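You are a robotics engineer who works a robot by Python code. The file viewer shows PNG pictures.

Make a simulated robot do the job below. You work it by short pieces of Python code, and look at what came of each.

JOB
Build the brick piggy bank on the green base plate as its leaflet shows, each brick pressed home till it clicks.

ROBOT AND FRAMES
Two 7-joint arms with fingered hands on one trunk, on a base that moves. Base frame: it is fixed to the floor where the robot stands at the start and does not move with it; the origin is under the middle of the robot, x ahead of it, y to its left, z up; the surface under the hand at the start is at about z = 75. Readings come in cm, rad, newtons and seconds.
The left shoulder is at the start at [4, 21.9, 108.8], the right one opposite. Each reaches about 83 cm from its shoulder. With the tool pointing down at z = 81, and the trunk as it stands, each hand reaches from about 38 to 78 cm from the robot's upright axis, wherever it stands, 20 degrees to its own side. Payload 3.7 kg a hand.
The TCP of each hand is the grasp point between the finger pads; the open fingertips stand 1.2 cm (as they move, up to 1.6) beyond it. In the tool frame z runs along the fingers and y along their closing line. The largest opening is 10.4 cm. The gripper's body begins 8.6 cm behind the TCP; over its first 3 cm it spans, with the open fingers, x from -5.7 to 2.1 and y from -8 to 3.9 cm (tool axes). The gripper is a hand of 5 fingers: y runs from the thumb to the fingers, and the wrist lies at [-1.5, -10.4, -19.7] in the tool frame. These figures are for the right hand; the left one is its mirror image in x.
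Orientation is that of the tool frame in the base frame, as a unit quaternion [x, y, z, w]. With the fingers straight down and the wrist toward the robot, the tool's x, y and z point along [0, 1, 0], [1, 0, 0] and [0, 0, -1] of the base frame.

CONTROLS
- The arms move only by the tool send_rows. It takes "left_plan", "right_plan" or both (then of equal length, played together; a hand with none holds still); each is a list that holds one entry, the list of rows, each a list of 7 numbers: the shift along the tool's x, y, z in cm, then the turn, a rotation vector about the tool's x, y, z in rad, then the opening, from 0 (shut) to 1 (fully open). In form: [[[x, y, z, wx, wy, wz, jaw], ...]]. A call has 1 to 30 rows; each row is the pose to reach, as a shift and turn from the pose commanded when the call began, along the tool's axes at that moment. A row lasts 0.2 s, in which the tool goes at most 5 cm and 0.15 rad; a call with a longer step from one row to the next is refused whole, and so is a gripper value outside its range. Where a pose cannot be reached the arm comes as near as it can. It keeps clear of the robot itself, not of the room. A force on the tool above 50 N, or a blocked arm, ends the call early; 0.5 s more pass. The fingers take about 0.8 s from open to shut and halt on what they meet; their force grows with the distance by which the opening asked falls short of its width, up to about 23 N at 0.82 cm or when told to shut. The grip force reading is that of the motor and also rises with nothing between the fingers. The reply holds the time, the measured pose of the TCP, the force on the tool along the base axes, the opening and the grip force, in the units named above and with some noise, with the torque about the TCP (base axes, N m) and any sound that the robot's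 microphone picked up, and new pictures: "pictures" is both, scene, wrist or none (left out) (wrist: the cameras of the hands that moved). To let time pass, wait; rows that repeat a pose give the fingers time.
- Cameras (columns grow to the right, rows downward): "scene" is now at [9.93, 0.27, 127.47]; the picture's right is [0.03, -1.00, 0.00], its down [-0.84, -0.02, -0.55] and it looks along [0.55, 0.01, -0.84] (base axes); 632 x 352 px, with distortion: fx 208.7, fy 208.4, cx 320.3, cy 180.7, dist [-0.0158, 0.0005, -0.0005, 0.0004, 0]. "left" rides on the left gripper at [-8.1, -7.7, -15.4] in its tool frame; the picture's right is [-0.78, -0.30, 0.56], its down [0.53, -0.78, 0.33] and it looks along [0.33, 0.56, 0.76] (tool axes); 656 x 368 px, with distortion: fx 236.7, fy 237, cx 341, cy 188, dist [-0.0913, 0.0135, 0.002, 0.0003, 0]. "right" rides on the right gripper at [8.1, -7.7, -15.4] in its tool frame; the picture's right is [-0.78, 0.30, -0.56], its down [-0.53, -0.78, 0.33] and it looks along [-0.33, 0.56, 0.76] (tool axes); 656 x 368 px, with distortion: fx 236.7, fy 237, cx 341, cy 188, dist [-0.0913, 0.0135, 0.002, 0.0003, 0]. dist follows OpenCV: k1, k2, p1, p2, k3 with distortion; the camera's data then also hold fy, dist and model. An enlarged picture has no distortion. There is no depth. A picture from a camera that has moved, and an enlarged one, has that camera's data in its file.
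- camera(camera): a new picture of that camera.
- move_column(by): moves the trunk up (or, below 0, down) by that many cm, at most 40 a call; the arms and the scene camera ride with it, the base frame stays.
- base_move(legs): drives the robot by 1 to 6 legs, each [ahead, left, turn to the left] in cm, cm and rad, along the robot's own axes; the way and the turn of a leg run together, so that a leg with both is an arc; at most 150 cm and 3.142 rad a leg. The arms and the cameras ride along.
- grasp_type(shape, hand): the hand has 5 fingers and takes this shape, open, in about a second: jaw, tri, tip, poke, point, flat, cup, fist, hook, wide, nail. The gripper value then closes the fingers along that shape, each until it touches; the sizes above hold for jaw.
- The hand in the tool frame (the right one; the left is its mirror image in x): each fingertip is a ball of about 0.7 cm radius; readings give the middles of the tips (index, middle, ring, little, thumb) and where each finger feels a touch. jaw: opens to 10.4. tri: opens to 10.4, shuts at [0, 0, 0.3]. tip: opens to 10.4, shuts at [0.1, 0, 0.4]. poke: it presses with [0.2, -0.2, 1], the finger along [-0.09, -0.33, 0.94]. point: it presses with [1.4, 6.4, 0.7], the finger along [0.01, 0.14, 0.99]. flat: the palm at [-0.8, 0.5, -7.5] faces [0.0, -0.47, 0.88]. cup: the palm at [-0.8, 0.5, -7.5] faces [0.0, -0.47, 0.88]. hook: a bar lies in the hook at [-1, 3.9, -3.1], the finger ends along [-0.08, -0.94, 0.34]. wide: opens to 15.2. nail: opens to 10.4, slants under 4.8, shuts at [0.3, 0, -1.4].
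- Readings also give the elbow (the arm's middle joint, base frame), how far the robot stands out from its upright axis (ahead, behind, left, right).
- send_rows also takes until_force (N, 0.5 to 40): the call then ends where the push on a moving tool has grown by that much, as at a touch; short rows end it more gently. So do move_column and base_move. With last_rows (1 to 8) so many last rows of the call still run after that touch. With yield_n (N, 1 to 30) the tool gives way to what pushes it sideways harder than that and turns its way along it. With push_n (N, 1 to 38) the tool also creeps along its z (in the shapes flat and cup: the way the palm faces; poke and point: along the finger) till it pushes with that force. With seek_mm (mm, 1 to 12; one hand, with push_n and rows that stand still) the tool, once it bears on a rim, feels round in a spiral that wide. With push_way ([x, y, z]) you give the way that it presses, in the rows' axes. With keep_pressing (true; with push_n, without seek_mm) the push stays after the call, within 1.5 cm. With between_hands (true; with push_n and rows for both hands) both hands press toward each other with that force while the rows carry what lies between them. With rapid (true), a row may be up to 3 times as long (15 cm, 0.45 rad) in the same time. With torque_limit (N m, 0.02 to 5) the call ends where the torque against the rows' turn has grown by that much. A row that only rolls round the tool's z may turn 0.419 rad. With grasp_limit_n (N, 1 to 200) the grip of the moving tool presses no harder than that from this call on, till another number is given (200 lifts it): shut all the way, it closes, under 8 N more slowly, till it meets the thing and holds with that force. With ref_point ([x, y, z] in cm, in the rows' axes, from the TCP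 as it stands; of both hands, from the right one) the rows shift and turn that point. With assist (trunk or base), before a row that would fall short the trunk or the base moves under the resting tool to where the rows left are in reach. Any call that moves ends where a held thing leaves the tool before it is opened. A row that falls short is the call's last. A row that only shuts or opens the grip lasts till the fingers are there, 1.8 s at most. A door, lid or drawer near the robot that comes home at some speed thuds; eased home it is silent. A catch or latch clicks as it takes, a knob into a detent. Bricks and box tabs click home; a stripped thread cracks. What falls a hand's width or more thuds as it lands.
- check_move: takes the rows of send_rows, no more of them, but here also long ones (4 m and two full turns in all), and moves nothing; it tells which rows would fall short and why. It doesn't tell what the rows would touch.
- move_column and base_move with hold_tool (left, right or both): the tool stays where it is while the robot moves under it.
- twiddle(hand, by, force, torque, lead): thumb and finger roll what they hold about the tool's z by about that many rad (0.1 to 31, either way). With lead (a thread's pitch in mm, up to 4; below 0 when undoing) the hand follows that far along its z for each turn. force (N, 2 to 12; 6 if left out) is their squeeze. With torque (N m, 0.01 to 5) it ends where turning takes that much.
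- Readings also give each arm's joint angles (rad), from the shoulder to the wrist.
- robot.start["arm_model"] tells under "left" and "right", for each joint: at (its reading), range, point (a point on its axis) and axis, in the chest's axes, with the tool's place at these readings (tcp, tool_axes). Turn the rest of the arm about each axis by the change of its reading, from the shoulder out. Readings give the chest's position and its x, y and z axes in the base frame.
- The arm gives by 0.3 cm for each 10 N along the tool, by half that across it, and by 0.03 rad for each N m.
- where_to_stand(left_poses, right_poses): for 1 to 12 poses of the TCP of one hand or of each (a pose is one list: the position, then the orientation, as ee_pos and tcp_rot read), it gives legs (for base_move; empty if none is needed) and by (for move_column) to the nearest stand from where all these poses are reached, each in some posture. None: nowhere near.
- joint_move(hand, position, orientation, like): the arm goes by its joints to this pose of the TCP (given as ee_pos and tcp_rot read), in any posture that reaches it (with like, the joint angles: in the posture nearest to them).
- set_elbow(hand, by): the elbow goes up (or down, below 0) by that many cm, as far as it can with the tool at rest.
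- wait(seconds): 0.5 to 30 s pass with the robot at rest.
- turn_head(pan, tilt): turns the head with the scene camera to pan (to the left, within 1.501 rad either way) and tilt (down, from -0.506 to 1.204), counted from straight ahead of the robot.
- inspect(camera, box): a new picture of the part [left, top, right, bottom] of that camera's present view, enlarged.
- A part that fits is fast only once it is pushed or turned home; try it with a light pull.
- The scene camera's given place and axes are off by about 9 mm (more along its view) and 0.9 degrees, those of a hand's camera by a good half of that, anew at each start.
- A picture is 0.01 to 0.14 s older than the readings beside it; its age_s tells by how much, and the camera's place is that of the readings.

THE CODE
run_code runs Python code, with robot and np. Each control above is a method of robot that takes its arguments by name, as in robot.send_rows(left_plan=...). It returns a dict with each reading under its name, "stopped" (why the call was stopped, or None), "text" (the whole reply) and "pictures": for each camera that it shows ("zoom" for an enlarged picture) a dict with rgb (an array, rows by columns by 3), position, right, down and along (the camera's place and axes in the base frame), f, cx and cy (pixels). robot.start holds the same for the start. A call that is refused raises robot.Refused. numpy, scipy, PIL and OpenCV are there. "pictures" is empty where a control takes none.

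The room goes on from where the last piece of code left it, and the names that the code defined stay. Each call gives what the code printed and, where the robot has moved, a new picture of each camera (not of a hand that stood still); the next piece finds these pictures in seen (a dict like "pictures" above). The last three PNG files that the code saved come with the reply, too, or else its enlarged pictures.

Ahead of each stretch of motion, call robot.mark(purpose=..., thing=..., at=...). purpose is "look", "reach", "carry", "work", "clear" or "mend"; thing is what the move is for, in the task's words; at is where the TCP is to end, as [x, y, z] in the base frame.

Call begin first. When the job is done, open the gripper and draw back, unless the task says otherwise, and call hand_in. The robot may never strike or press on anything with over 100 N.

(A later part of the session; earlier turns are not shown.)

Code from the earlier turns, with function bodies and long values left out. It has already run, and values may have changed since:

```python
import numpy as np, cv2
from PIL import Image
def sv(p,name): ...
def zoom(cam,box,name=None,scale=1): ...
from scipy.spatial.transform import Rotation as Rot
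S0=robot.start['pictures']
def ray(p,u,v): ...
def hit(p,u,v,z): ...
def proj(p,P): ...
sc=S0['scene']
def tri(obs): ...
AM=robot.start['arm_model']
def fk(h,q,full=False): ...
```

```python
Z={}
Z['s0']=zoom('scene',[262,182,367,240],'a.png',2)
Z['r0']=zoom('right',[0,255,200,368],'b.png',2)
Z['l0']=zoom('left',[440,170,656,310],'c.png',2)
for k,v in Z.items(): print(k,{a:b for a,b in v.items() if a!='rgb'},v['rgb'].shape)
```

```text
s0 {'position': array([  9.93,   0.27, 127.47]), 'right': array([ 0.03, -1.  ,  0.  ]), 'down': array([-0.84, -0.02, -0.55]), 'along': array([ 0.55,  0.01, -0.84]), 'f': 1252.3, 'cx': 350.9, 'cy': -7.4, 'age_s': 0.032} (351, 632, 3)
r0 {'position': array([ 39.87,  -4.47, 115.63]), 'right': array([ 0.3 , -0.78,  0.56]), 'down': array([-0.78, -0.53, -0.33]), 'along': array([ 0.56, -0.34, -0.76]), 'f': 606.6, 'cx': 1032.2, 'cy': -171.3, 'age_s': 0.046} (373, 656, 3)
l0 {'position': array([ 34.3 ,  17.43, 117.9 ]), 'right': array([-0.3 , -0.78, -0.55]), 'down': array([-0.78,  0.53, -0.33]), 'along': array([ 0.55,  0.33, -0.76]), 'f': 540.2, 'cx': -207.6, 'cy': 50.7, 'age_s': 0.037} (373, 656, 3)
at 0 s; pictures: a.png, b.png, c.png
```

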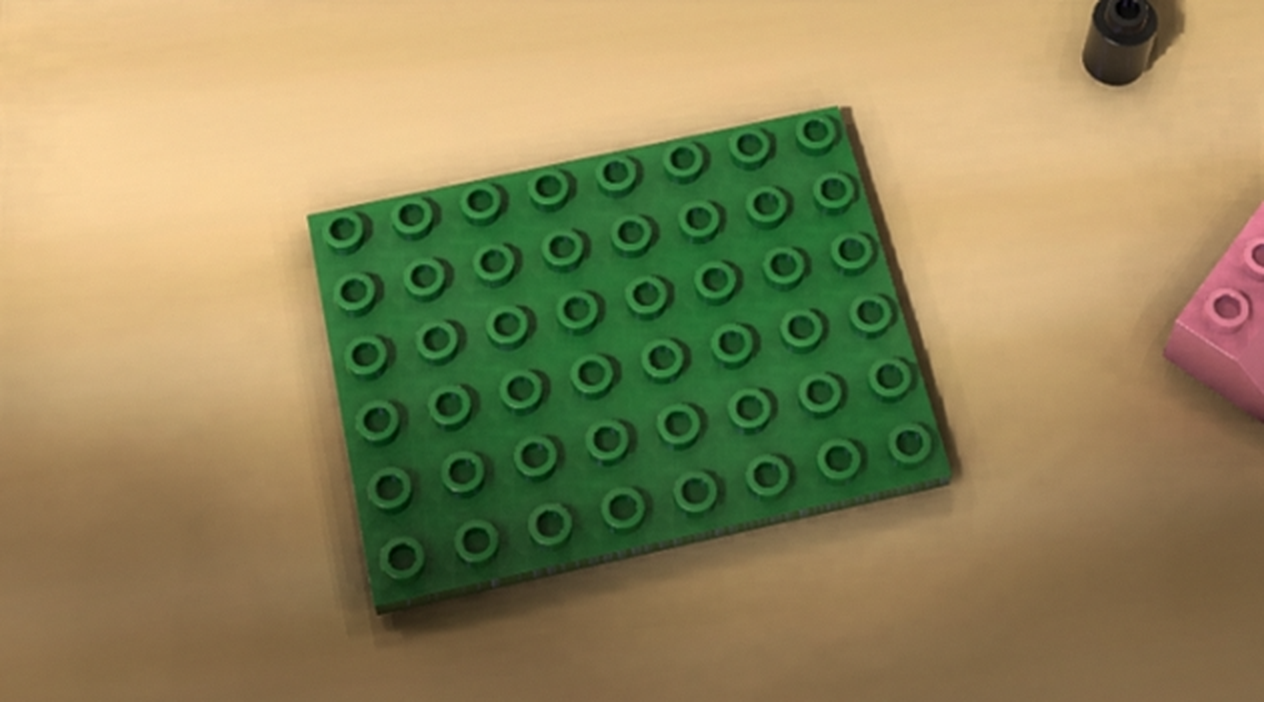

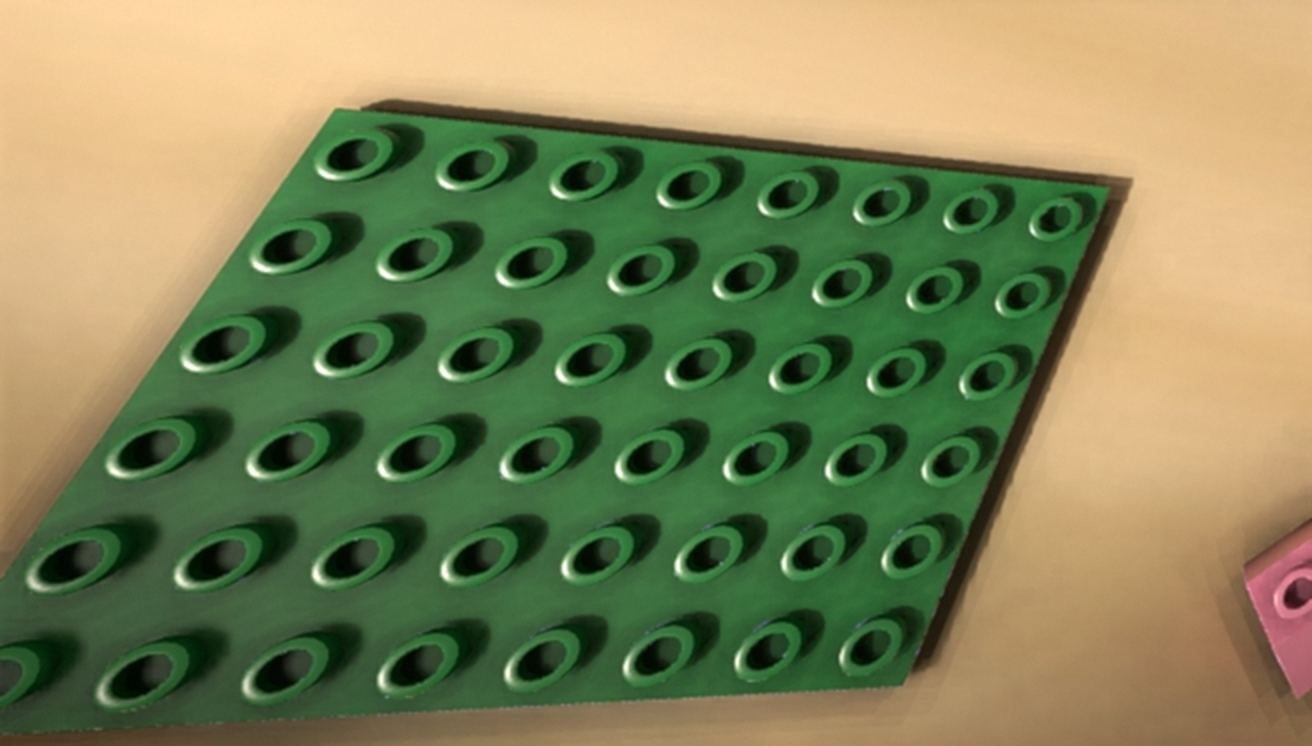

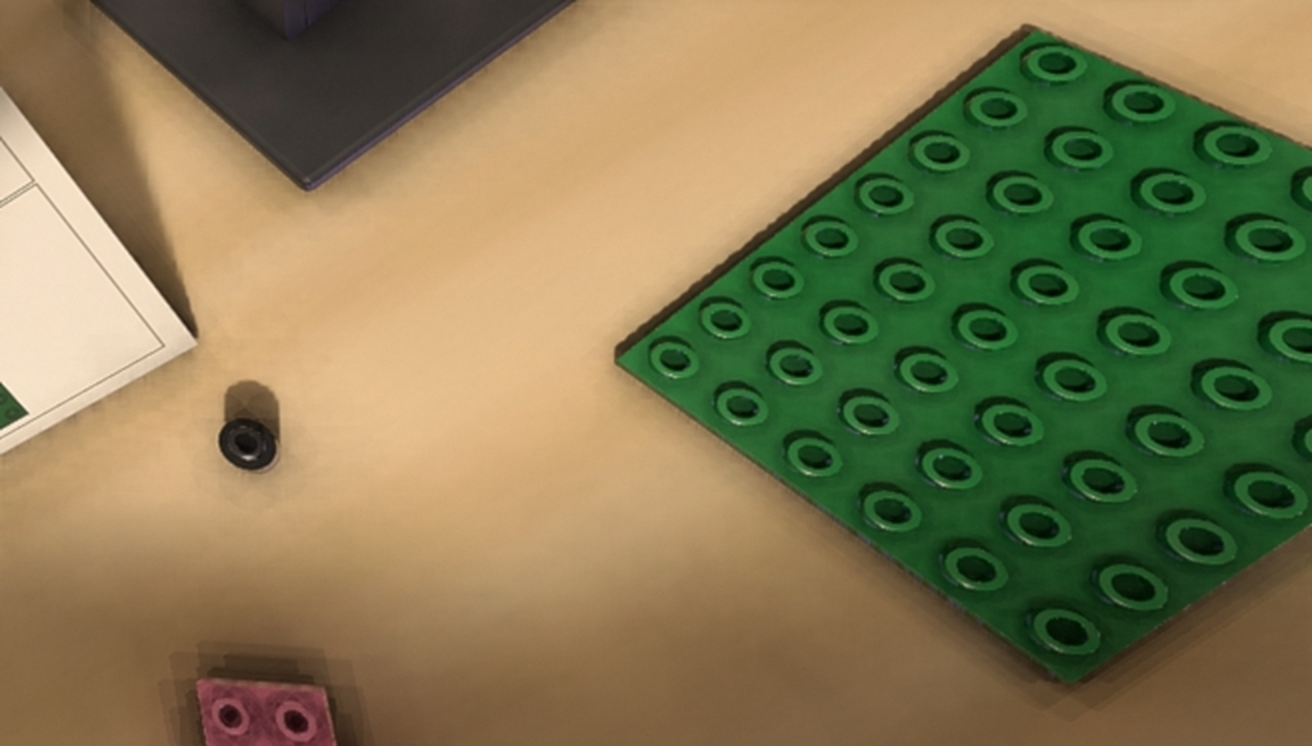

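```python
lib=r'''
import numpy as np, cv2
from scipy.spatial.transform import Rotation as Rot
from scipy.optimize import least_squares
from scipy.ndimage import map_coordinates, gaussian_filter
CORR={'scene':np.zeros(6),'left':np.zeros(6),'right':np.zeros(6)}
def campose(p,corr=None):
    R=np.stack([p['right'],p['down'],p['along']],1).astype(float);t=np.array(p['position'],float)
    U,_,Vt=np.linalg.svd(R);R=U@Vt
    c=CORR.get(p.get('cam'),np.zeros(6)) if corr is None else corr
    return R@Rot.from_rotvec(c[3:]).as_matrix(), t+R@c[:3]
def nrm(p,uv):
    uv=np.atleast_2d(np.array(uv,float));fy=p.get('fy',p['f'])
    if p.get('dist') is not None:
        K=np.array([[p['f'],0,p['cx']],[0,fy,p['cy']],[0,0,1]])
        return cv2.undistortPointsIter(uv[:,None,:],K,np.array(p['dist'],float),None,None,(3,50,1e-9))[:,0]
    return (uv-[p['cx'],p['cy']])/[p['f'],fy]
def ray(p,u,v):
    R,t=campose(p);x,y=nrm(p,[u,v])[0];return t,R@np.array([x,y,1])
def hit(p,u,v,z):
    o,d=ray(p,u,v); return o+d*(z-o[2])/d[2]
def proj(p,P,corr=None):
    R,t=campose(p,corr);c=(np.atleast_2d(P)-t)@R
    zz=np.maximum(c[:,2],1e-3);x=c[:,0]/zz;y=c[:,1]/zz
    if p.get('dist') is not None:
        k1,k2,p1,p2,k3=p['dist'];r2=x*x+y*y;g=1+k1*r2+k2*r2**2+k3*r2**3
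        x,y=x*g+2*p1*x*y+p2*(r2+2*x*x),y*g+p1*(r2+2*y*y)+2*p2*x*y
    return np.stack([x*p['f']+p['cx'],y*p.get('fy',p['f'])+p['cy']],1)
def rect(p,C,Rm,half,res):
    n=int(round(half/res));g=np.arange(-n,n+1)*res
    A,B=np.meshgrid(g,g,indexing='ij')
    P=np.array(C)+A.reshape(-1,1)*Rm[:,0]+B.reshape(-1,1)*Rm[:,1]
    uv=proj(p,P).astype(np.float32)
    im=cv2.remap(p['rgb'],uv[:,0].reshape(A.shape),uv[:,1].reshape(A.shape),cv2.INTER_CUBIC,borderValue=0)
    H,W=p['rgb'].shape[:2]
    ok=((uv[:,0]>0)&(uv[:,0]<W-1)&(uv[:,1]>0)&(uv[:,1]<H-1)).reshape(A.shape)
    return im,ok,g
RIN,ROUT=0.27,0.47
def findstud(p,C,Rm=np.eye(3),search=0.3,res=0.02,rin=None,rout=None):
    rin=rin or RIN;rout=rout or ROUT
    im,ok,g=rect(p,C,Rm,search+0.6,res)
    f=np.log(im.astype(np.float32).sum(2)+30);f=gaussian_filter(f,1.2)
    ga,gb=np.gradient(f);m=np.hypot(ga,gb)+1e-9;s=1/(m+0.02)
    ga=ga*s;gb=gb*s
    n=int(round(0.6/res));k=np.arange(-n,n+1)*res;A,B=np.meshgrid(k,k,indexing='ij');r=np.hypot(A,B)+1e-9
    wi=np.exp(-0.5*((r-rin)/0.02)**2);wi/=wi.sum();wo=np.exp(-0.5*((r-rout)/0.02)**2);wo/=wo.sum()
    ca,cb=A/r,B/r
    F=lambda I,K:cv2.filter2D(I.astype(np.float32),-1,K.astype(np.float32))
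    mm=np.hypot(ga,gb)+1e-9
    def sq(w): return F(ga*ga/mm,w*ca*ca)+F(gb*gb/mm,w*cb*cb)+F(2*ga*gb/mm,w*ca*cb)
    sc=0.5*(F(ga,wi*ca)+F(gb,wi*cb))+0.5*sq(wi)+0.35*sq(wo)-0.35*(F(ga,wo*ca)+F(gb,wo*cb))
    sc=sc[n:-n,n:-n];gg=g[n:-n];i,j=np.unravel_index(sc.argmax(),sc.shape)
    if i in(0,len(gg)-1) or j in(0,len(gg)-1): return None
    if not ok[i+n-int(0.4/res):i+n+int(0.4/res),j+n-int(0.4/res):j+n+int(0.4/res)].all(): return None
    da=0.5*(sc[i-1,j]-sc[i+1,j])/(sc[i-1,j]-2*sc[i,j]+sc[i+1,j]);db=0.5*(sc[i,j-1]-sc[i,j+1])/(sc[i,j-1]-2*sc[i,j]+sc[i,j+1])
    P=np.array(C)+(gg[i]+da*res)*Rm[:,0]+(gg[j]+db*res)*Rm[:,1]
    return P,proj(p,P)[0],float(sc[i,j])
def Rz(deg): return Rot.from_euler('z',deg,degrees=True).as_matrix()
def grid(nx,ny): return np.array([[(i-(nx-1)/2)*1.6,(j-(ny-1)/2)*1.6,0] for i in range(nx) for j in range(ny)])
def fit2d(L,W):
    a=L[:,:2]-L[:,:2].mean(0);b=W[:,:2]-W[:,:2].mean(0)
    th=np.arctan2((a[:,0]*b[:,1]-a[:,1]*b[:,0]).sum(),(a*b).sum());R=Rz(np.degrees(th))[:2,:2]
    s=((a@R.T)*b).sum()/(a*a).sum()
    t=W[:,:2].mean(0)-R@L[:,:2].mean(0)
    return t,np.degrees(th),s,np.linalg.norm(L[:,:2]@R.T+t-W[:,:2],axis=1)
'''
open('vis.py','w').write(lib);exec(lib)
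def zoom(cam,box,name=None,scale=2):
    r=robot.inspect(camera=cam,box=[float(b) for b in box]); p=r['pictures']['zoom'];p['cam']=cam
    if name:
        im=Image.fromarray(p['rgb'])
        if scale!=1: im=im.resize((int(im.width*scale),int(im.height*scale)),Image.LANCZOS)
        im.save(name)
    return p
for k in S0:S0[k]['cam']=k
Z['s0']['cam']='scene';Z['r0']['cam']='right';Z['l0']['cam']='left'
# plate local: x=u (6), y=v (8)
G=grid(6,8)
def gi(i,j): return G[i*8+j]
man={'s0':[((5,7),(345,231)),((5,0),(816,132)),((0,0),(910,443)),((0,7),(402,558))],
     'r0':[((5,7),(353,155)),((5,0),(1055,218)),((0,0),(870,648)),((1,7),(73,562))],
     'l0':[((5,7),(673,357)),((5,0),(1054,63)),((0,7),(1064,631)),((3,0),(1233,145))]}
OBS=[]
for k,m in man.items():
    p=Z[k];L=np.array([gi(*a) for a,b in m]);W=np.array([hit(p,(b[0]-.5)/2,(b[1]-.5)/2,76) for a,b in m])
    H=cv2.getPerspectiveTransform(L[:,:2].astype(np.float32),W[:,:2].astype(np.float32))
    Wp=cv2.perspectiveTransform(G[None,:,:2].astype(np.float32),H)[0]
    res=[(l,findstud(p,[w[0],w[1],76],search=0.2)) for l,w in zip(G,Wp)];res=[(l,r) for l,r in res if r]
    L=np.array([l for l,r in res]);W=np.array([r[0] for l,r in res]);uv=np.array([r[1] for l,r in res])
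    t,th,s,e=fit2d(L,W);print(k,len(L),t,th,s,e.mean(),np.mean([r[2] for l,r in res]))
    OBS.append(dict(p=p,obj='G',L=L,uv=uv))
    im=cv2.resize(p['rgb'],None,fx=2,fy=2,interpolation=cv2.INTER_CUBIC)
    for w in W:
        for rr in(RIN,ROUT):
            c=np.array([w+rr*np.array([np.cos(a),np.sin(a),0]) for a in np.linspace(0,6.283,13)])
            for q in proj(p,c): cv2.circle(im,(int(round(q[0]*2+.5)),int(round(q[1]*2+.5))),1,(255,255,0),-1)
    Image.fromarray(im).save(k+'.png')
```

```text
s0 48 [34.12  2.77] 14.927807742794519 1.0077735141504187 0.034399908677050124 1.340680293738842
r0 47 [33.13  1.78] 14.31447761939561 1.0063081884378042 0.027530938252878466 1.2988601364987962
l0 38 [33.94  1.22] 14.580226615415652 1.018908940567559 0.07432579218158214 1.3704535051396018
at 0 s; pictures: s0.png, r0.png, l0.png
```

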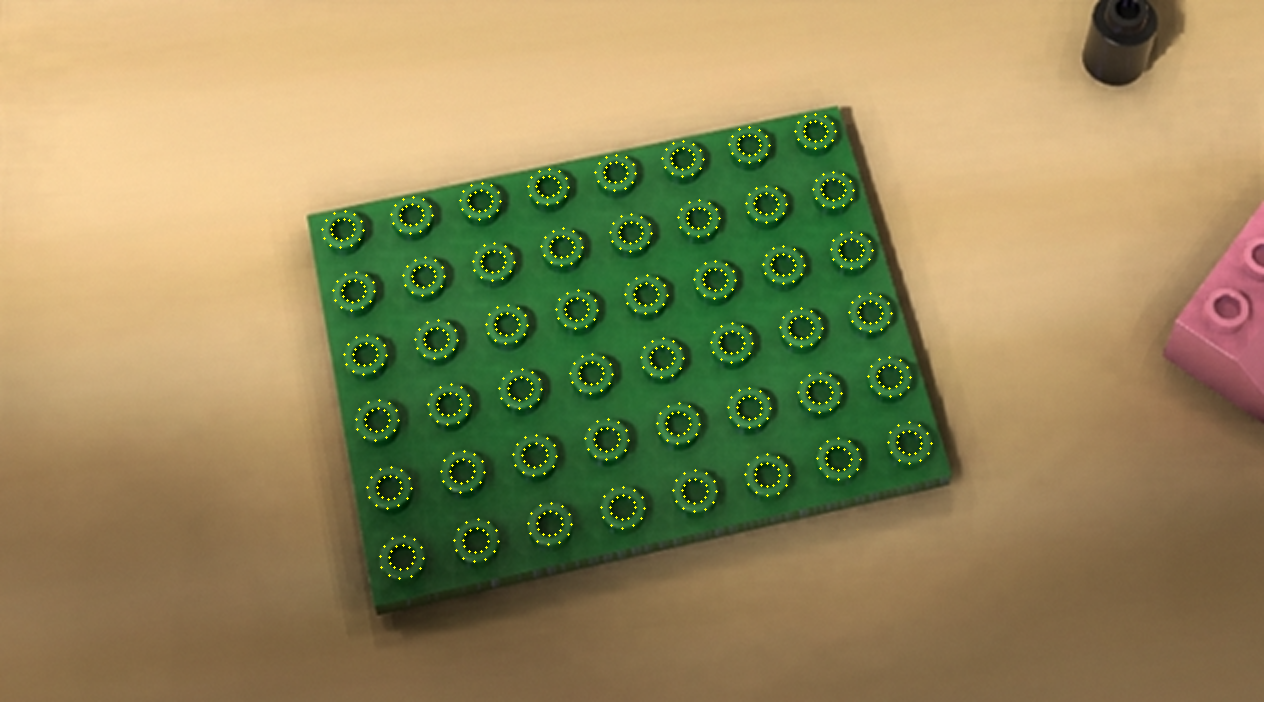

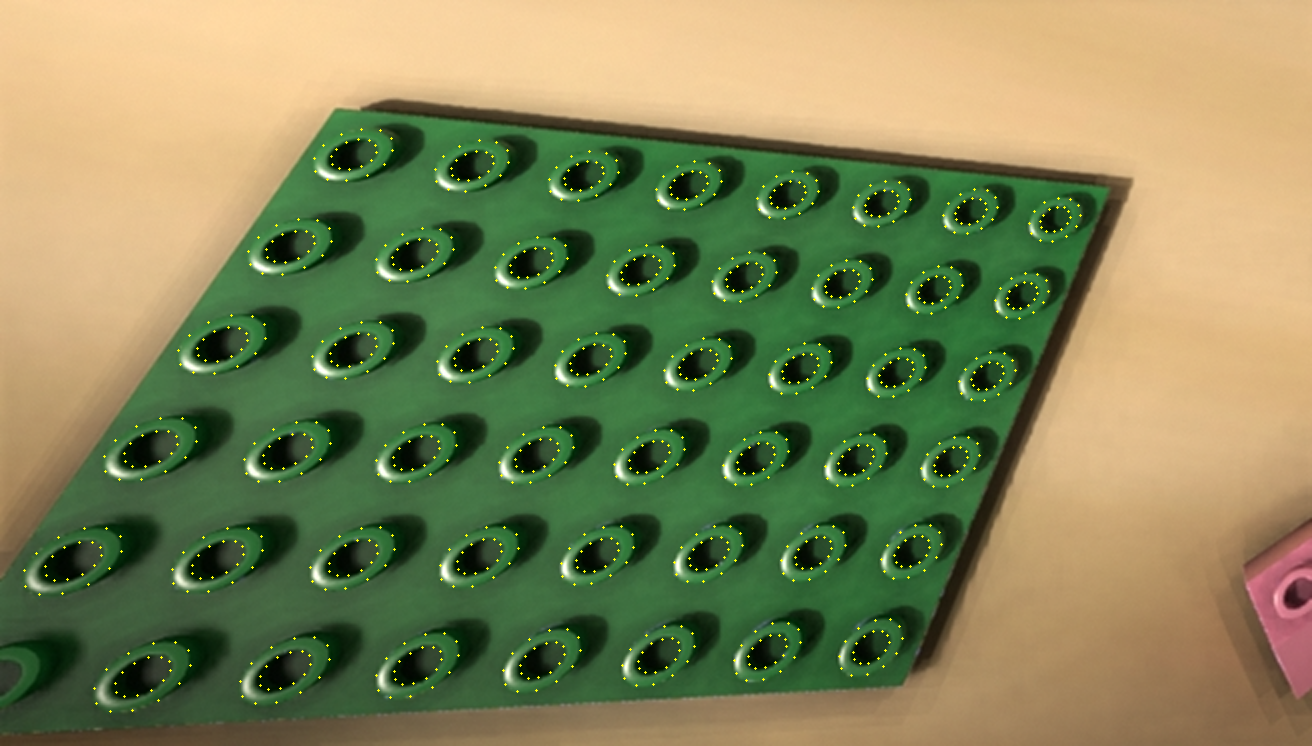

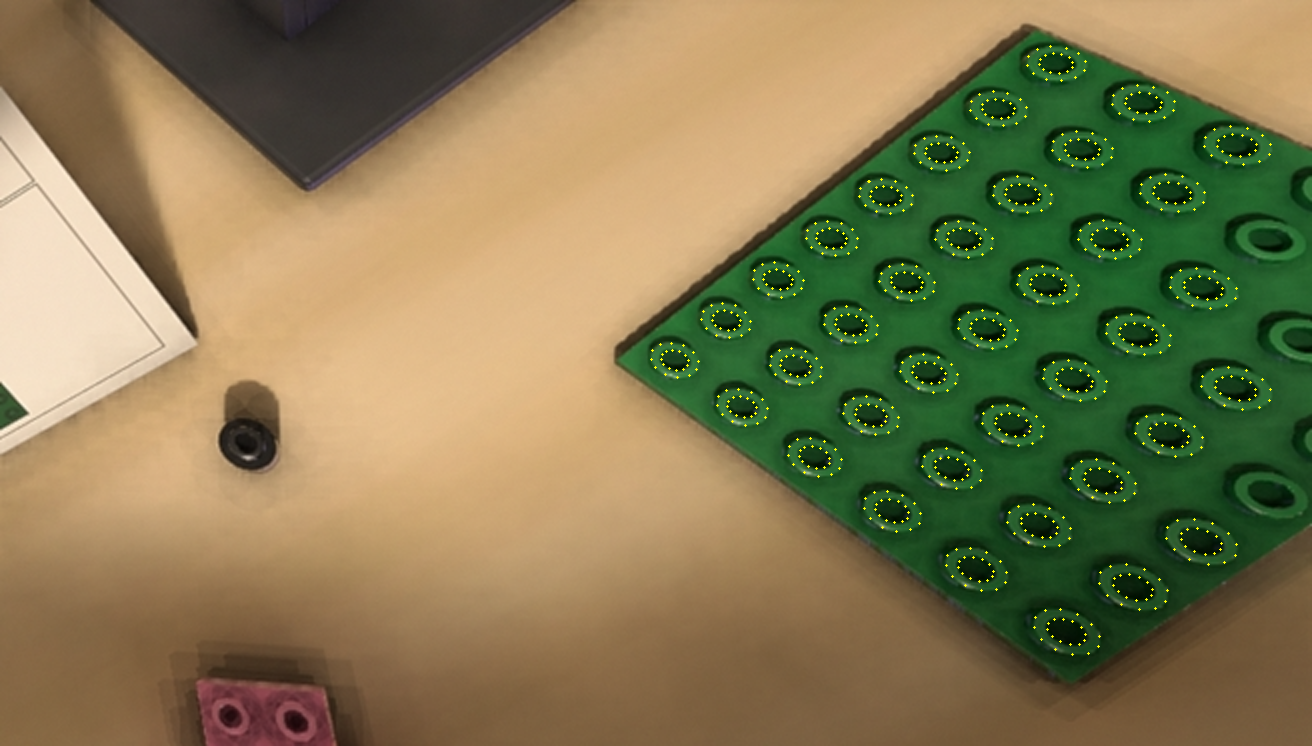

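```python
lib2=r'''
def scoremap(p,C,Rm,half,res=0.03):
    im,ok,g=rect(p,C,Rm,half+0.6,res)
    f=np.log(im.astype(np.float32).sum(2)+30);f=gaussian_filter(f,1.0)
    ga,gb=np.gradient(f);m=np.hypot(ga,gb)+1e-9;s=1/(m+0.03);ga=ga*s*ok;gb=gb*s*ok
    n=int(round(0.6/res));k=np.arange(-n,n+1)*res;A,B=np.meshgrid(k,k,indexing='ij');r=np.hypot(A,B)+1e-9
    wi=np.exp(-0.5*((r-RIN)/0.04)**2);wi/=wi.sum();wo=np.exp(-0.5*((r-ROUT)/0.04)**2);wo/=wo.sum();ca,cb=A/r,B/r
    F=lambda I,K:cv2.filter2D(I.astype(np.float32),-1,K.astype(np.float32));mm=np.hypot(ga,gb)+1e-9
    def sq(w): return F(ga*ga/mm,w*ca*ca)+F(gb*gb/mm,w*cb*cb)+F(2*ga*gb/mm,w*ca*cb)
    sc=(F(ga,wi*ca)+F(gb,wi*cb))+0.3*sq(wi)+0.2*sq(wo)-0.5*(F(ga,wo*ca)+F(gb,wo*cb))
    return sc,g,im
def coarse(p,L,C,yaw,dxy=1.5,dyaw=10,Rm=np.eye(3)):
    half=np.abs(L[:,:2]).max()*1.42+dxy+0.2;res=0.03
    sc,g,im=scoremap(p,C,Rm,half,res);best=(-9,)
    sh=np.arange(-int(dxy/res),int(dxy/res)+1);c=len(g)//2
    for th in np.arange(yaw-dyaw,yaw+dyaw+.01,1.0):
        Q=np.round((L@Rz(th).T)[:,:2]/res).astype(int)+c
        T=sum(sc[q[0]+sh[0]:q[0]+sh[-1]+1,q[1]+sh[0]:q[1]+sh[-1]+1] for q in Q)/len(Q)
        i,j=np.unravel_index(T.argmax(),T.shape)
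        if T[i,j]>best[0]: best=(T[i,j],np.array(C)+Rm[:,0]*sh[i]*res+Rm[:,1]*sh[j]*res,th)
    return best
def measure(p,L,C,yaw,dxy=1.5,dyaw=10,minsc=0.7,search=0.2):
    s,C,th=coarse(p,L,C,yaw,dxy,dyaw) if dxy>0 else (0,np.array(C),yaw)
    out=[(l,findstud(p,C+Rz(th)@l,search=search)) for l in L];out=[(l,r) for l,r in out if r and r[2]>minsc]
    if not out: return None
    Ls=np.array([l for l,r in out]);W=np.array([r[0] for l,r in out]);uv=np.array([r[1] for l,r in out])
    if len(Ls)>1: t,th,scl,e=fit2d(Ls,W)
    else: t,scl,e=(W[0]-Rz(th)@Ls[0])[:2],1,np.zeros(1)
    return dict(p=p,L=Ls,uv=uv,W=W,t=t,yaw=th,scale=scl,err=e,sc=np.array([r[2] for l,r in out]))
def tile(ims,w=3,size=420):
    ims=[cv2.resize(i,(size,int(size*i.shape[0]/i.shape[1])),interpolation=cv2.INTER_CUBIC) for i in ims]
    h=max(i.shape[0] for i in ims);n=(len(ims)+w-1)//w;out=np.zeros((h*n,size*w,3),np.uint8)
    for k,i in enumerate(ims): out[(k//w)*h:(k//w)*h+i.shape[0],(k%w)*size:(k%w+1)*size]=i
    return out
def topview(p,C,half,pts=(),res=0.025,label=''):
    Rm=np.array([[-1,0,0],[0,-1,0],[0,0,1.]]);im,ok,g=rect(p,C,Rm,half,res);im=np.ascontiguousarray(im)
    for w in pts:
        a=(np.array(w)-C)@Rm;cv2.circle(im,(int(round((a[1]-g[0])/res)),int(round((a[0]-g[0])/res))),int(RIN/res),(255,255,0),1)
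    cv2.putText(im,label,(5,22),0,0.7,(0,0,255),2);return im
'''
open('vis.py','a').write(lib2);exec(lib2)
CUR=dict(S0)
def lookat(cam,C,half,name=None,scale=2):
    p=CUR[cam];P=np.array(C)+np.array([[a,b,c] for a in(-half,half) for b in(-half,half) for c in(-1,0.5)])
    uv=proj(p,P);H,W=p['rgb'].shape[:2]
    l,t=np.maximum(uv.min(0),0);r,b=np.minimum(uv.max(0),[W,H])
    if r-l<8 or b-t<8: return None
    return zoom(cam,[l,t,r,b],name,scale)
KIND={'2x4':(grid(4,2),2.26),'plate':(grid(4,6),0.98),'2x3':(grid(2,3),2.26),'1x4':(grid(1,4),2.26),'slope':(grid(4,1),2.26),'one':(grid(1,1),2.26),'G':(grid(6,8),0.98)}
OB={'A':['2x4',21.8,54.7,0],'B':['2x4',29.8,24,0],'P':['plate',27.9,41.2,0],'k1':['one',38.5,19.2,0],'k2':['one',42,-8.8,0],'S':['slope',36,-12.2,0],'b1':['1x4',65.8,13.6,0],'e1':['one',70.8,19.7,0],'R':['2x3',75.7,10.8,0],'e2':['one',39.6,-59.2,0]}
ims=[];PIC={}
for n,(k,x,y,th) in OB.items():
    L,h=KIND[k]
    for cam in('scene','left','right'):
        C=np.array([x,y,75+h]);uv=proj(CUR[cam],C)[0]
        R,t=campose(CUR[cam])
        if not(0<uv[0]<650 and 0<uv[1]<368) or ((C-t)@R[:,2])/np.linalg.norm(C-t)<0.4: continue
        half=np.abs(L).max()+3
        p=lookat(cam,C,half);m=measure(p,L,C,0,2.2,90 if len(L)>1 else 0,minsc=0.5);PIC[n,cam]=(p,m)
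        if m: print(n,cam,len(m['L']),m['t'],round(m['yaw'],1),round(m['scale'],3),m['err'].mean().round(3),m['sc'].mean().round(2))
        ims.append(topview(p,C,half,m['W'] if m else (),label=n+' '+cam))
Image.fromarray(tile(ims[:12],4,330)).save('a.png');Image.fromarray(tile(ims[12:],4,330)).save('b.png')
```

```text
A scene 8 [21.43 55.52] 66.9 1.015 0.028 1.24
B scene 8 [29.85 24.36] -21.9 1.011 0.02 1.33
B left 8 [29.72 23.05] -22.5 1.019 0.035 1.41
P scene 24 [28.09 41.48] 4.4 1.012 0.038 1.25
k1 scene 1 [38.73 19.73] 0.0 1 0.0 1.15
k1 left 1 [38.64 18.28] 0.0 1 0.0 1.05
k2 scene 1 [42.28 -9.  ] 0.0 1 0.0 1.05
k2 right 1 [ 41.17 -10.08] 0.0 1 0.0 1.12
S scene 4 [ 36.46 -12.12] -36.2 1.009 0.015 1.22
S right 4 [ 35.36 -13.15] -36.8 1.01 0.016 1.36
b1 scene 4 [66.22 13.73] -58.6 1.03 0.048 1.36
b1 left 4 [66.26 11.97] -58.9 1.032 0.051 1.36
b1 right 4 [64.72 12.19] -59.0 0.99 0.016 1.44
e1 scene 1 [71.94 20.14] 0.0 1 0.0 1.24
e1 left 1 [72.   18.38] 0.0 1 0.0 1.36
e1 right 1 [70.22 18.33] 0.0 1 0.0 1.3
R scene 6 [75.74 10.93] 37.5 1.02 0.031 1.29
R left 6 [75.82  9.04] 37.1 1.029 0.043 1.32
R right 6 [73.86  9.29] 36.9 0.994 0.013 1.34
e2 scene 1 [ 40.19 -60.04] 0.0 1 0.0 1.22
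at 0 s; pictures: a.png, b.png
```

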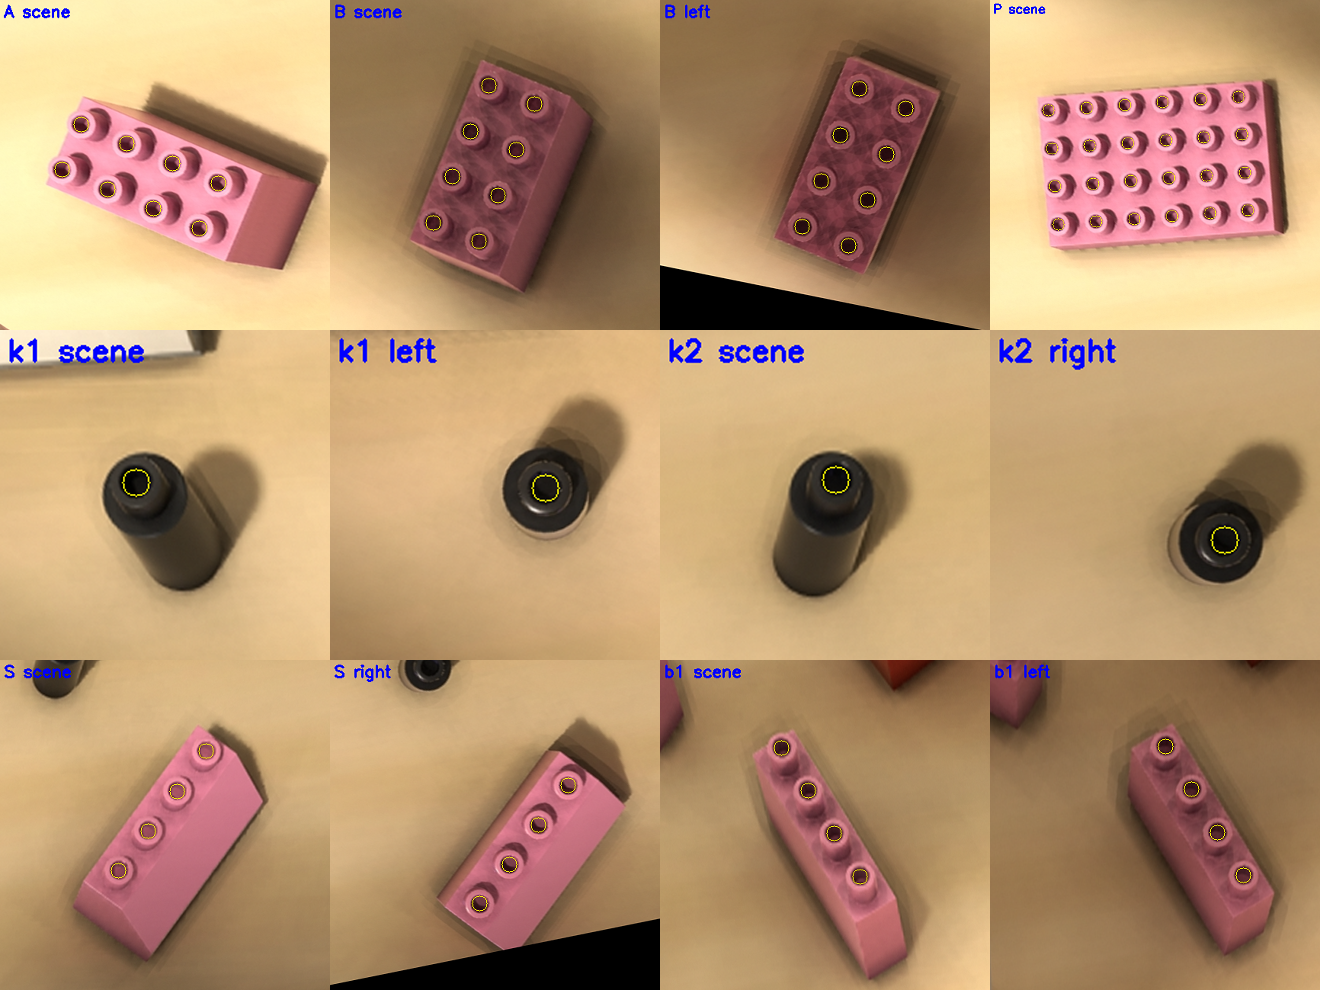

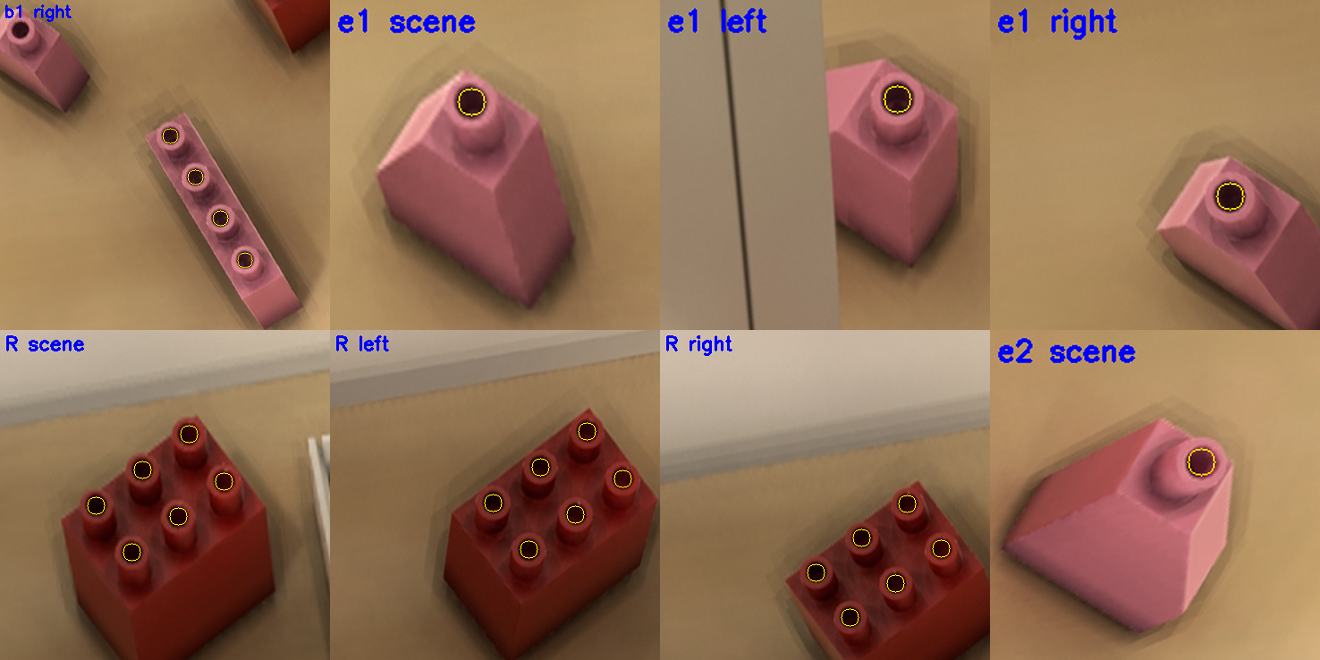

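```python
lib3=r'''
def bundle(OBS,POSE,free=('scene','left','right'),verbose=True,extra=None,HZ=None):
    # POSE[obj]=[x,y,yaw,hkey,dz]; stud top z = H['table']+H[hkey]+dz
    objs=sorted({o['obj'] for o in OBS});shots=sorted({o['shot'] for o in OBS});hk=list(HP)
    x0=np.r_[np.concatenate([CORR[c] for c in free]),[HT[k] for k in hk],np.concatenate([POSE[o][:3] for o in objs]),np.zeros(6*len(shots))]
    a=6*len(free);b=a+len(hk);c=b+3*len(objs)
    base=[campose(o['p'],np.zeros(6)) for o in OBS];N=[nrm(o['p'],o['uv']) for o in OBS]
    def f(x,split=False):
        cr=dict(CORR);cr.update({k:x[6*i:6*i+6] for i,k in enumerate(free)});H=dict(zip(hk,x[a:b]));r=[]
        for o,(R,t),n in zip(OBS,base,N):
            i=objs.index(o['obj']);px,py,th=x[b+3*i:b+3*i+3];s=x[c+6*shots.index(o['shot']):][:6];k=cr[o['p']['cam']]
            W=o['L']@Rz(th).T+[px,py,H['table']+H[POSE[o['obj']][3]]+POSE[o['obj']][4]]
            R2=R@Rot.from_rotvec(k[3:]+s[3:]).as_matrix();t2=t+R@k[:3]+s[:3];q=(W-t2)@R2
            r.append(((q[:,:2]/q[:,2:]-n)*q[:,2:]).ravel()/(0.012*max(1,np.sqrt(len(n)/8))))
        if split: return r
        for i,k in enumerate(free):
            st,sr=(0.55,0.009) if k=='scene' else (0.3,0.005)
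            r+= [x[6*i:6*i+3]/st,x[6*i+3:6*i+6]/sr]
        r.append([(H[k]-HP[k][0])/HP[k][1] for k in hk])
        r.append((x[c:].reshape(-1,6)/np.array([0.03]*3+[0.001]*3)).ravel())
        r.append([(x[b+3*i+2]-POSE[o][2])/30 for i,o in enumerate(objs)])
        if extra: r.append(extra(cr,H,{o:x[b+3*i:b+3*i+3] for i,o in enumerate(objs)}))
        return np.concatenate(r)
    sol=least_squares(f,x0,loss='soft_l1',f_scale=2.5,x_scale='jac');x=sol.x
    sd=np.sqrt(np.diag(np.linalg.pinv(sol.jac.T@sol.jac)))
    for i,k in enumerate(free):
        CORR[k]=x[6*i:6*i+6].copy()
        if verbose: print(k,x[6*i:6*i+3].round(2),np.degrees(x[6*i+3:6*i+6]).round(2),'sd',sd[6*i:6*i+3].round(2),np.degrees(sd[6*i+3:6*i+6]).round(2))
    for i,k in enumerate(hk): HT[k]=x[a+i]
    for i,o in enumerate(objs): POSE[o][:3]=list(x[b+3*i:b+3*i+3])
    if verbose:
        print({k:(round(HT[k],2),round(sd[a+i],2)) for i,k in enumerate(hk)})
        print('; '.join('%s %.2f %.2f %.1f (%.2f)'%(o,*POSE[o][:3],sd[b+3*i:b+3*i+2].max()) for i,o in enumerate(objs)))
        rr=f(x,True);print('rms',np.sqrt(np.mean(np.concatenate(rr)**2)).round(2),'worst',sorted([(round(float(np.sqrt(np.mean(q**2))),1),o['obj'],o['shot']) for q,o in zip(rr,OBS)])[-3:])
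        S=x[c:].reshape(-1,6);print('shot max',np.abs(S[:,:3]).max().round(3),np.abs(S[:,3:]).max().round(4))
HP={'table':(75,1.0),'brick':(2.28,0.1),'plate':(1.0,0.15),'base':(1.0,0.3)};HT={k:v[0] for k,v in HP.items()}
'''
open('vis.py','a').write(lib3);exec(lib3)
for o in OBS:o['shot']=o['p']['cam']+'0'
POSE={'G':[33.7,2,14.6,'base',0]}
for (n,cam),(p,m) in PIC.items():
    OBS.append(dict(p=p,obj=n,L=m['L'],uv=m['uv'],shot=cam+'0'))
    POSE[n]=[*m['t'],m['yaw'],'plate' if n=='P' else 'brick',0]
bundle(OBS,POSE)
for c in CUR:
    CUR[c]['cam']=c
print('leaflet top right',tri([(sc,241.7,72),(S0['left'],350,80)]))
print('leaflet bottom right',tri([(sc,259,182),(S0['left'],470,240),(S0['right'],7,189)]))
print('black post',tri([(sc,291,143),(S0['left'],487,143),(S0['right'],131,152)]))
print('mic',tri([(sc,356,146),(S0['left'],606,65),(S0['right'],266,223)]))
print('hidden',hit(S0['right'],42,5,75),hit(S0['right'],70,3,75))
```

```text
scene [ 0.56 -0.28 -0.26] [-0.62  0.42  0.19] sd [0.23 0.21 0.21] [0.07 0.13 0.18]
left [-0.06  0.33  0.35] [-0.3   0.3   0.16] sd [0.2  0.22 0.21] [0.13 0.11 0.17]
right [ 0.23  0.02 -0.06] [ 0.6  -0.06  0.22] sd [0.22 0.21 0.21] [0.13 0.11 0.17]
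{'table': (np.float64(75.41), np.float64(0.22)), 'brick': (np.float64(2.28), np.float64(0.08)), 'plate': (np.float64(1.0), np.float64(0.1)), 'base': (np.float64(1.01), np.float64(0.08))}
A 21.27 54.17 66.3 (0.28); B 29.43 23.26 -22.5 (0.22); G 33.53 1.80 14.6 (0.22); P 27.77 40.21 3.9 (0.25); R 74.32 9.53 37.0 (0.26); S 35.79 -13.01 -36.6 (0.22); b1 65.08 12.38 -58.7 (0.24); e1 70.64 18.61 0.0 (0.25); e2 39.28 -60.91 0.0 (0.32); k1 38.17 18.57 -0.0 (0.22); k2 41.55 -9.95 0.0 (0.22)
rms 0.21 worst [(0.5, 'e1', 'left0'), (0.6, 'k2', 'right0'), (0.7, 'k2', 'scene0')]
shot max 0.003 0.0003
leaflet top right (array([ 58.44,  19.28, 100.13]), [array([ 0.2, -1.4]), array([1. , 2.5])])
leaflet bottom right (array([41.73, 18.08, 76.36]), [array([-0.5,  0.7]), array([ 0.7, -1.6]), array([-0.7, -0.7])])
black post (array([50.83,  8.77, 83.31]), [array([-0.3,  0.5]), array([ 0.8, -0.5]), array([ 0.3, -1.1])])
mic (array([ 52.17, -10.25,  81.32]), [array([ 0. , -0.1]), array([-0.6, -0. ]), array([-0.1,  0.6])])
hidden [66.64 37.97 75.  ] [70.11 37.05 75.  ]
at 0 s; pictures: none, as the robot has not moved
```

```python
lib4=r'''
R0=np.array([[0,1,0],[1,0,0],[0,0,-1.]])
def Rt(psi,tx=0,ty=0):
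    return Rz(psi)@R0@Rot.from_rotvec(np.radians([tx,ty,0])).as_matrix()
def pose(h,r=None):
    r=r or LAST;return np.array(r[h+'_ee_pos'],float),Rot.from_quat(r[h+'_tcp_rot']).as_matrix()
def yawof(R): return np.degrees(np.arctan2(R[1,1],R[0,1]))
def torow(P0,Rc,P,R,j): return [float(v) for v in np.r_[Rc.T@(np.array(P)-P0),Rot.from_matrix(Rc.T@R).as_rotvec(),j]]
def pq(P,R): return [float(v) for v in np.r_[P,Rot.from_matrix(R).as_quat()]]
def ik(h,P,R,base,q0,it=60):
    # base=(x,y,heading_deg,chest z)
    Rb=Rz(base[2]);Pc=Rb.T@(np.array(P)-[base[0],base[1],base[3]]);Rc=Rb.T@R
    rg=np.array(AM[h]['range']);q=np.array(q0,float);lo,hi=rg[:,0]+.02,rg[:,1]-.02
    for _ in range(it):
        p,r,pts,ax=fk(h,q,True);e=np.r_[(Pc-p)/20,Rot.from_matrix(Rc@r.T).as_rotvec()]
        if np.linalg.norm(e)<2e-4:break
        J=np.r_[np.cross(ax,p-pts).T/20,ax.T];w=np.ones(7)
        for _ in range(3):
            dq=w*((J*w).T@np.linalg.solve((J*w)@(J*w).T+1e-3*np.eye(6),e))
            bad=((q<=lo+1e-6)&(dq<0))|((q>=hi-1e-6)&(dq>0))
            if not bad.any():break
            w[bad]=0
        q=np.clip(q+dq*min(1,0.3/(np.abs(dq).max()+1e-9)),lo,hi)
    return q,np.linalg.norm(e),pts@Rb.T+[base[0],base[1],base[3]]
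'''
open('vis.py','a').write(lib4);exec(lib4)
LAST=robot.start
def chk(h,wps):
    P0,Rc=pose(h);r=robot.check_move(**{h+'_plan':[[torow(P0,Rc,P,R,0.8) for P,R in wps]]});return r
r=chk('left',[([30,23,85],Rt(-22.5)),([29.4,23.3,77],Rt(-22.5)),([33.5,1.8,85],Rt(14.6)),([33.5,1.8,77.5],Rt(14.6))]);print(r.keys());print(r['text'])
for n,P,psi in[('A',[21.3,54.2,77],66.3),('A',[21.3,54.2,77],-23.7),('P',[27.8,40.2,76.3],4),('R',[74.3,9.5,77],37),('R',[74.3,9.5,77],-53),('b1',[65,12.4,77],31),('b1',[65,12.4,77],-58.7),('e1',[71,19,77],-35),('G',[33.5,1.8,77.5],-75.4),('G',[33.5,1.8,77.5],14.6),('k1',[38.2,18.6,77],0)]:
    print(n,psi,chk('left',[(np.array(P)+[0,0,8],Rt(psi)),(P,Rt(psi))])['text'])
for n,P,psi in[('R',[74.3,9.5,77],37),('b1',[65,12.4,77],31),('S',[35.5,-13.5,77],-36.6),('G',[33.5,1.8,77.5],104.6),('G',[33.5,1.8,77.5],14.6),('k2',[41.5,-10,77],14),('e2',[39,-61,77],-32),('e2',[39,-61,77],148)]:
    print('right',n,psi,chk('right',[(np.array(P)+[0,0,8],Rt(psi)),(P,Rt(psi))])['text'])
```

```text
dict_keys(['stopped', 'text', 'left hand would fall short', 'left fingertips at the last pose, as now bent (base frame)', 'pictures'])
left hand would fall short: row 1, 2, 3, 4 (row 1: joint 4 at its end (1 is at the shoulder); short by 9.8 cm and 0.175 rad; another posture of the arm reaches the last pose; with assist the robot looks for a place from which the rows are in reach)
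left fingertips at the last pose, as now bent (base frame): [[39.2, 2.6, 77.3], [38.9, 4.3, 77.2], [38.6, 6.0, 77.6], [37.9, 7.4, 79.5], [27.7, 0.3, 77.4]]
A 66.3 every row is in reach
left fingertips at the last pose, as now bent (base frame): [[24.1, 59.2, 76.7], [22.6, 60.0, 76.6], [21.1, 60.8, 77.0], [19.6, 61.1, 78.9], [18.9, 48.7, 76.8]]
A -23.7 every row is in reach
left fingertips at the last pose, as now bent (base frame): [[26.3, 51.3, 76.7], [27.1, 52.8, 76.6], [27.9, 54.3, 77.0], [28.2, 55.8, 78.9], [15.8, 56.5, 76.8]]
P 4 every row is in reach
left fingertips at the last pose, as now bent (base frame): [[33.6, 40.0, 76.0], [33.5, 41.7, 75.9], [33.5, 43.4, 76.3], [33.1, 44.8, 78.2], [21.9, 39.7, 76.1]]
R 37 left hand would fall short: row 1, 2 (row 1: the arm is stretched; short by 2.4 cm and 0.035 rad; no clear posture reaches the last pose from here; it does with the base 10.0 cm ahead and 0.0 to the left; with assist the robot looks for a place from which the rows are in reach)
left fingertips at the last pose, as now bent (base frame): [[79.2, 12.5, 76.8], [78.3, 13.9, 76.7], [77.4, 15.3, 77.1], [76.2, 16.3, 79.0], [69.5, 5.9, 76.9]]
R -53 left hand would fall short: row 1, 2 (row 1: the arm is stretched; short by 4.0 cm and 0.087 rad; no clear posture reaches the last pose from here; it does with the base 10.0 cm ahead and 0.0 to the left; with assist the robot looks for a place from which the rows are in reach)
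left fingertips at the last pose, as now bent (base frame): [[77.3, 4.5, 76.8], [78.7, 5.4, 76.7], [80.1, 6.4, 77.1], [81.1, 7.5, 79.0], [70.7, 14.2, 76.9]]
b1 31 every row is in reach
left fingertips at the last pose, as now bent (base frame): [[70.2, 14.8, 76.8], [69.4, 16.3, 76.7], [68.6, 17.9, 77.1], [67.6, 19.0, 79.0], [59.9, 9.3, 76.9]]
b1 -58.7 every row is in reach
left fingertips at the last pose, as now bent (base frame): [[67.5, 7.1, 76.8], [69.0, 7.9, 76.7], [70.5, 8.7, 77.1], [71.6, 9.7, 79.0], [61.9, 17.4, 76.9]]
e1 -35 every row is in reach
left fingertips at the last pose, as now bent (base frame): [[75.4, 15.1, 76.8], [76.4, 16.5, 76.7], [77.5, 17.8, 77.1], [78.1, 19.2, 79.0], [66.1, 22.3, 76.9]]
G -75.4 every row is in reach
left fingertips at the last pose, as now bent (base frame): [[34.3, -4.0, 77.3], [36.0, -3.7, 77.2], [37.7, -3.4, 77.6], [39.1, -2.7, 79.5], [32.0, 7.5, 77.4]]
G 14.6 every row is in reach
left fingertips at the last pose, as now bent (base frame): [[39.2, 2.6, 77.3], [38.9, 4.3, 77.2], [38.6, 6.0, 77.6], [37.9, 7.4, 79.5], [27.7, 0.3, 77.4]]
k1 0 every row is in reach
left fingertips at the last pose, as now bent (base frame): [[43.9, 18.0, 76.8], [44.0, 19.7, 76.7], [44.1, 21.4, 77.1], [43.8, 22.9, 79.0], [32.2, 18.5, 76.8]]
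right R 37 right hand would fall short: row 1, 2 (row 1: joint 7 at its end (1 is at the shoulder); short by 7.7 cm and 0.14 rad; no clear posture reaches the last pose from here; it does with the base 20.0 cm ahead and 0.0 to the left; with assist the robot looks for a place from which the rows are in reach)
right fingertips at the last pose, as now bent (base frame): [[78.5, 13.4, 76.9], [79.6, 12.1, 76.8], [80.6, 10.8, 77.2], [81.3, 9.4, 79.1], [69.5, 5.9, 76.9]]
right b1 31 every row is in reach
right fingertips at the last pose, as now bent (base frame): [[69.5, 15.8, 76.8], [70.5, 14.4, 76.7], [71.4, 13.0, 77.1], [72.0, 11.6, 79.0], [59.8, 9.3, 76.9]]
right S -36.6 every row is in reach
right fingertips at the last pose, as now bent (base frame): [[40.4, -16.6, 76.7], [39.5, -18.0, 76.6], [38.5, -19.4, 77.0], [37.4, -20.5, 78.9], [30.7, -10.1, 76.8]]
right G 104.6 right hand would fall short: row 1, 2 (row 1: joint 7 at its end (1 is at the shoulder); short by 7.4 cm and 0.541 rad; another posture of the arm reaches the last pose; with assist the robot looks for a place from which the rows are in reach)
right fingertips at the last pose, as now bent (base frame): [[31.3, 7.1, 77.2], [33.0, 7.7, 77.1], [34.6, 8.1, 77.5], [36.1, 8.3, 79.4], [34.9, -4.0, 77.3]]
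right G 14.6 every row is in reach
right fingertips at the last pose, as now bent (base frame): [[38.9, 3.7, 77.2], [39.4, 2.1, 77.1], [39.8, 0.5, 77.5], [40.0, -1.0, 79.4], [27.7, 0.2, 77.3]]
right k2 14 every row is in reach
right fingertips at the last pose, as now bent (base frame): [[46.9, -8.1, 76.8], [47.4, -9.7, 76.7], [47.8, -11.4, 77.1], [48.0, -12.9, 79.0], [35.7, -11.5, 76.8]]
right e2 -32 every row is in reach
right fingertips at the last pose, as now bent (base frame): [[44.2, -63.7, 76.8], [43.4, -65.2, 76.7], [42.5, -66.6, 77.1], [41.5, -67.8, 78.9], [34.0, -58.0, 76.8]]
right e2 148 right hand would fall short: row 1, 2 (row 1: joint 7 at its end (1 is at the shoulder); short by 38.0 cm and 1.937 rad; no clear posture reaches the last pose from here; it does with the base 10.0 cm ahead and 0.0 to the left; it does with the tool turned by [-0.279, -0.436, 0.0] rad about the base axes; with assist the robot looks for a place from which the rows are in reach)
right fingertips at the last pose, as now bent (base frame): [[33.7, -58.5, 76.7], [34.6, -57.1, 76.6], [35.5, -55.6, 77.0], [36.4, -54.4, 78.9], [44.0, -64.2, 76.9]]
at 0 s; pictures: scene
```

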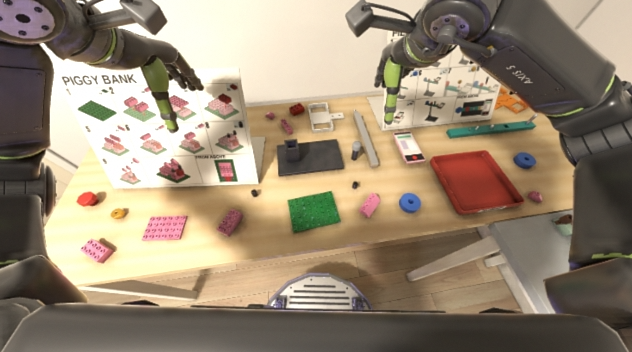

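```python
d=np.array([9,0,0])
def sh(w): return [(np.array(P)+d,Rt(psi)) for P,psi in w]
print(chk('left',sh([([29.4,23.3,84],-22.5),([29.4,23.3,77],-22.5),([30,20,84],-15),([33.5,4,82],14.6),([33.5,4,77.5],14.6),([33,6,86],14.6),([25,30,87],40),([21.3,54.2,84],66.3),([21.3,54.2,77],66.3),([25,35,87],45),([34,-1,82],14.6),([34,-1,77.5],14.6),([32,10,88],10),([27.8,40.2,83],4),([27.8,40.2,76.3],4),([33.5,1.8,85],14.6)]))['text'])
for n,h,P,psi in[('R','left',[74.3,9.5,77],37),('R','right',[74.3,9.5,77],37),('hid','left',[69,39,77],0),('hid','left',[69,39,77],75),('hid','left',[69,39,77],-75),('hid','right',[69,39,77],75),('far','left',[90,20,77],0),('far','left',[100,20,77],0),('e2','right',[39.3,-61,77],148)]:
    r=robot.where_to_stand(**{h+'_poses':[pq(P,Rt(psi))]});print(n,h,psi,r['text'])
print('floor marks',hit(sc,52,150,0),hit(sc,85,170,0),hit(sc,320,273,25),hit(sc,270,300,25),hit(sc,370,300,25),hit(sc,410,275,0),hit(sc,198,292,0))
zoom('scene',[200,220,600,352],'a.png',2);zoom('scene',[0,130,240,352],'b.png',2)
```

```text
left hand would fall short: row 7, 8, 11 (row 7: joint 4 at its end (1 is at the shoulder); short by 6.4 cm and 0.105 rad; another posture of the arm reaches the last pose; with assist the robot looks for a place from which the rows are in reach)
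left fingertips at the last pose, as now bent (base frame): [[48.2, 2.7, 84.8], [47.9, 4.3, 84.7], [47.5, 6.0, 85.1], [46.9, 7.4, 87.0], [36.7, 0.3, 84.9]]
R left 37 legs: [[15.0, -7.5, 0.0]]
by: 0.0
R right 37 legs: [[22.5, 0.0, 0.0]]
by: 0.0
hid left 0 legs: [[15.0, 0.0, 0.0]]
by: 0.0
hid left 75 legs: [[15.0, 0.0, 0.0]]
by: 0.0
hid left -75 legs: [[22.5, 7.5, 0.0]]
by: 0.0
hid right 75 legs: [[22.5, 30.0, 0.0]]
by: 0.0
far left 0 legs: [[22.5, 0.0, 0.0], [0.0, 0.0, -0.262]]
by: 0.0
far left 0 legs: [[22.5, -7.5, 0.0], [0.0, 0.0, -0.524]]
by: 0.0
e2 right 148 legs: [[15.0, -7.5, 0.0]]
by: 0.0
floor marks [116.07 221.13   0.  ] [ 96.89 180.25   0.  ] [25.47 -0.33 25.  ] [14.16 20.94 25.  ] [ 15.04 -22.07  25.  ] [ 29.08 -51.43  -0.  ] [17.89 65.94  0.  ]
at 0 s; pictures: scene, a.png, b.png
```

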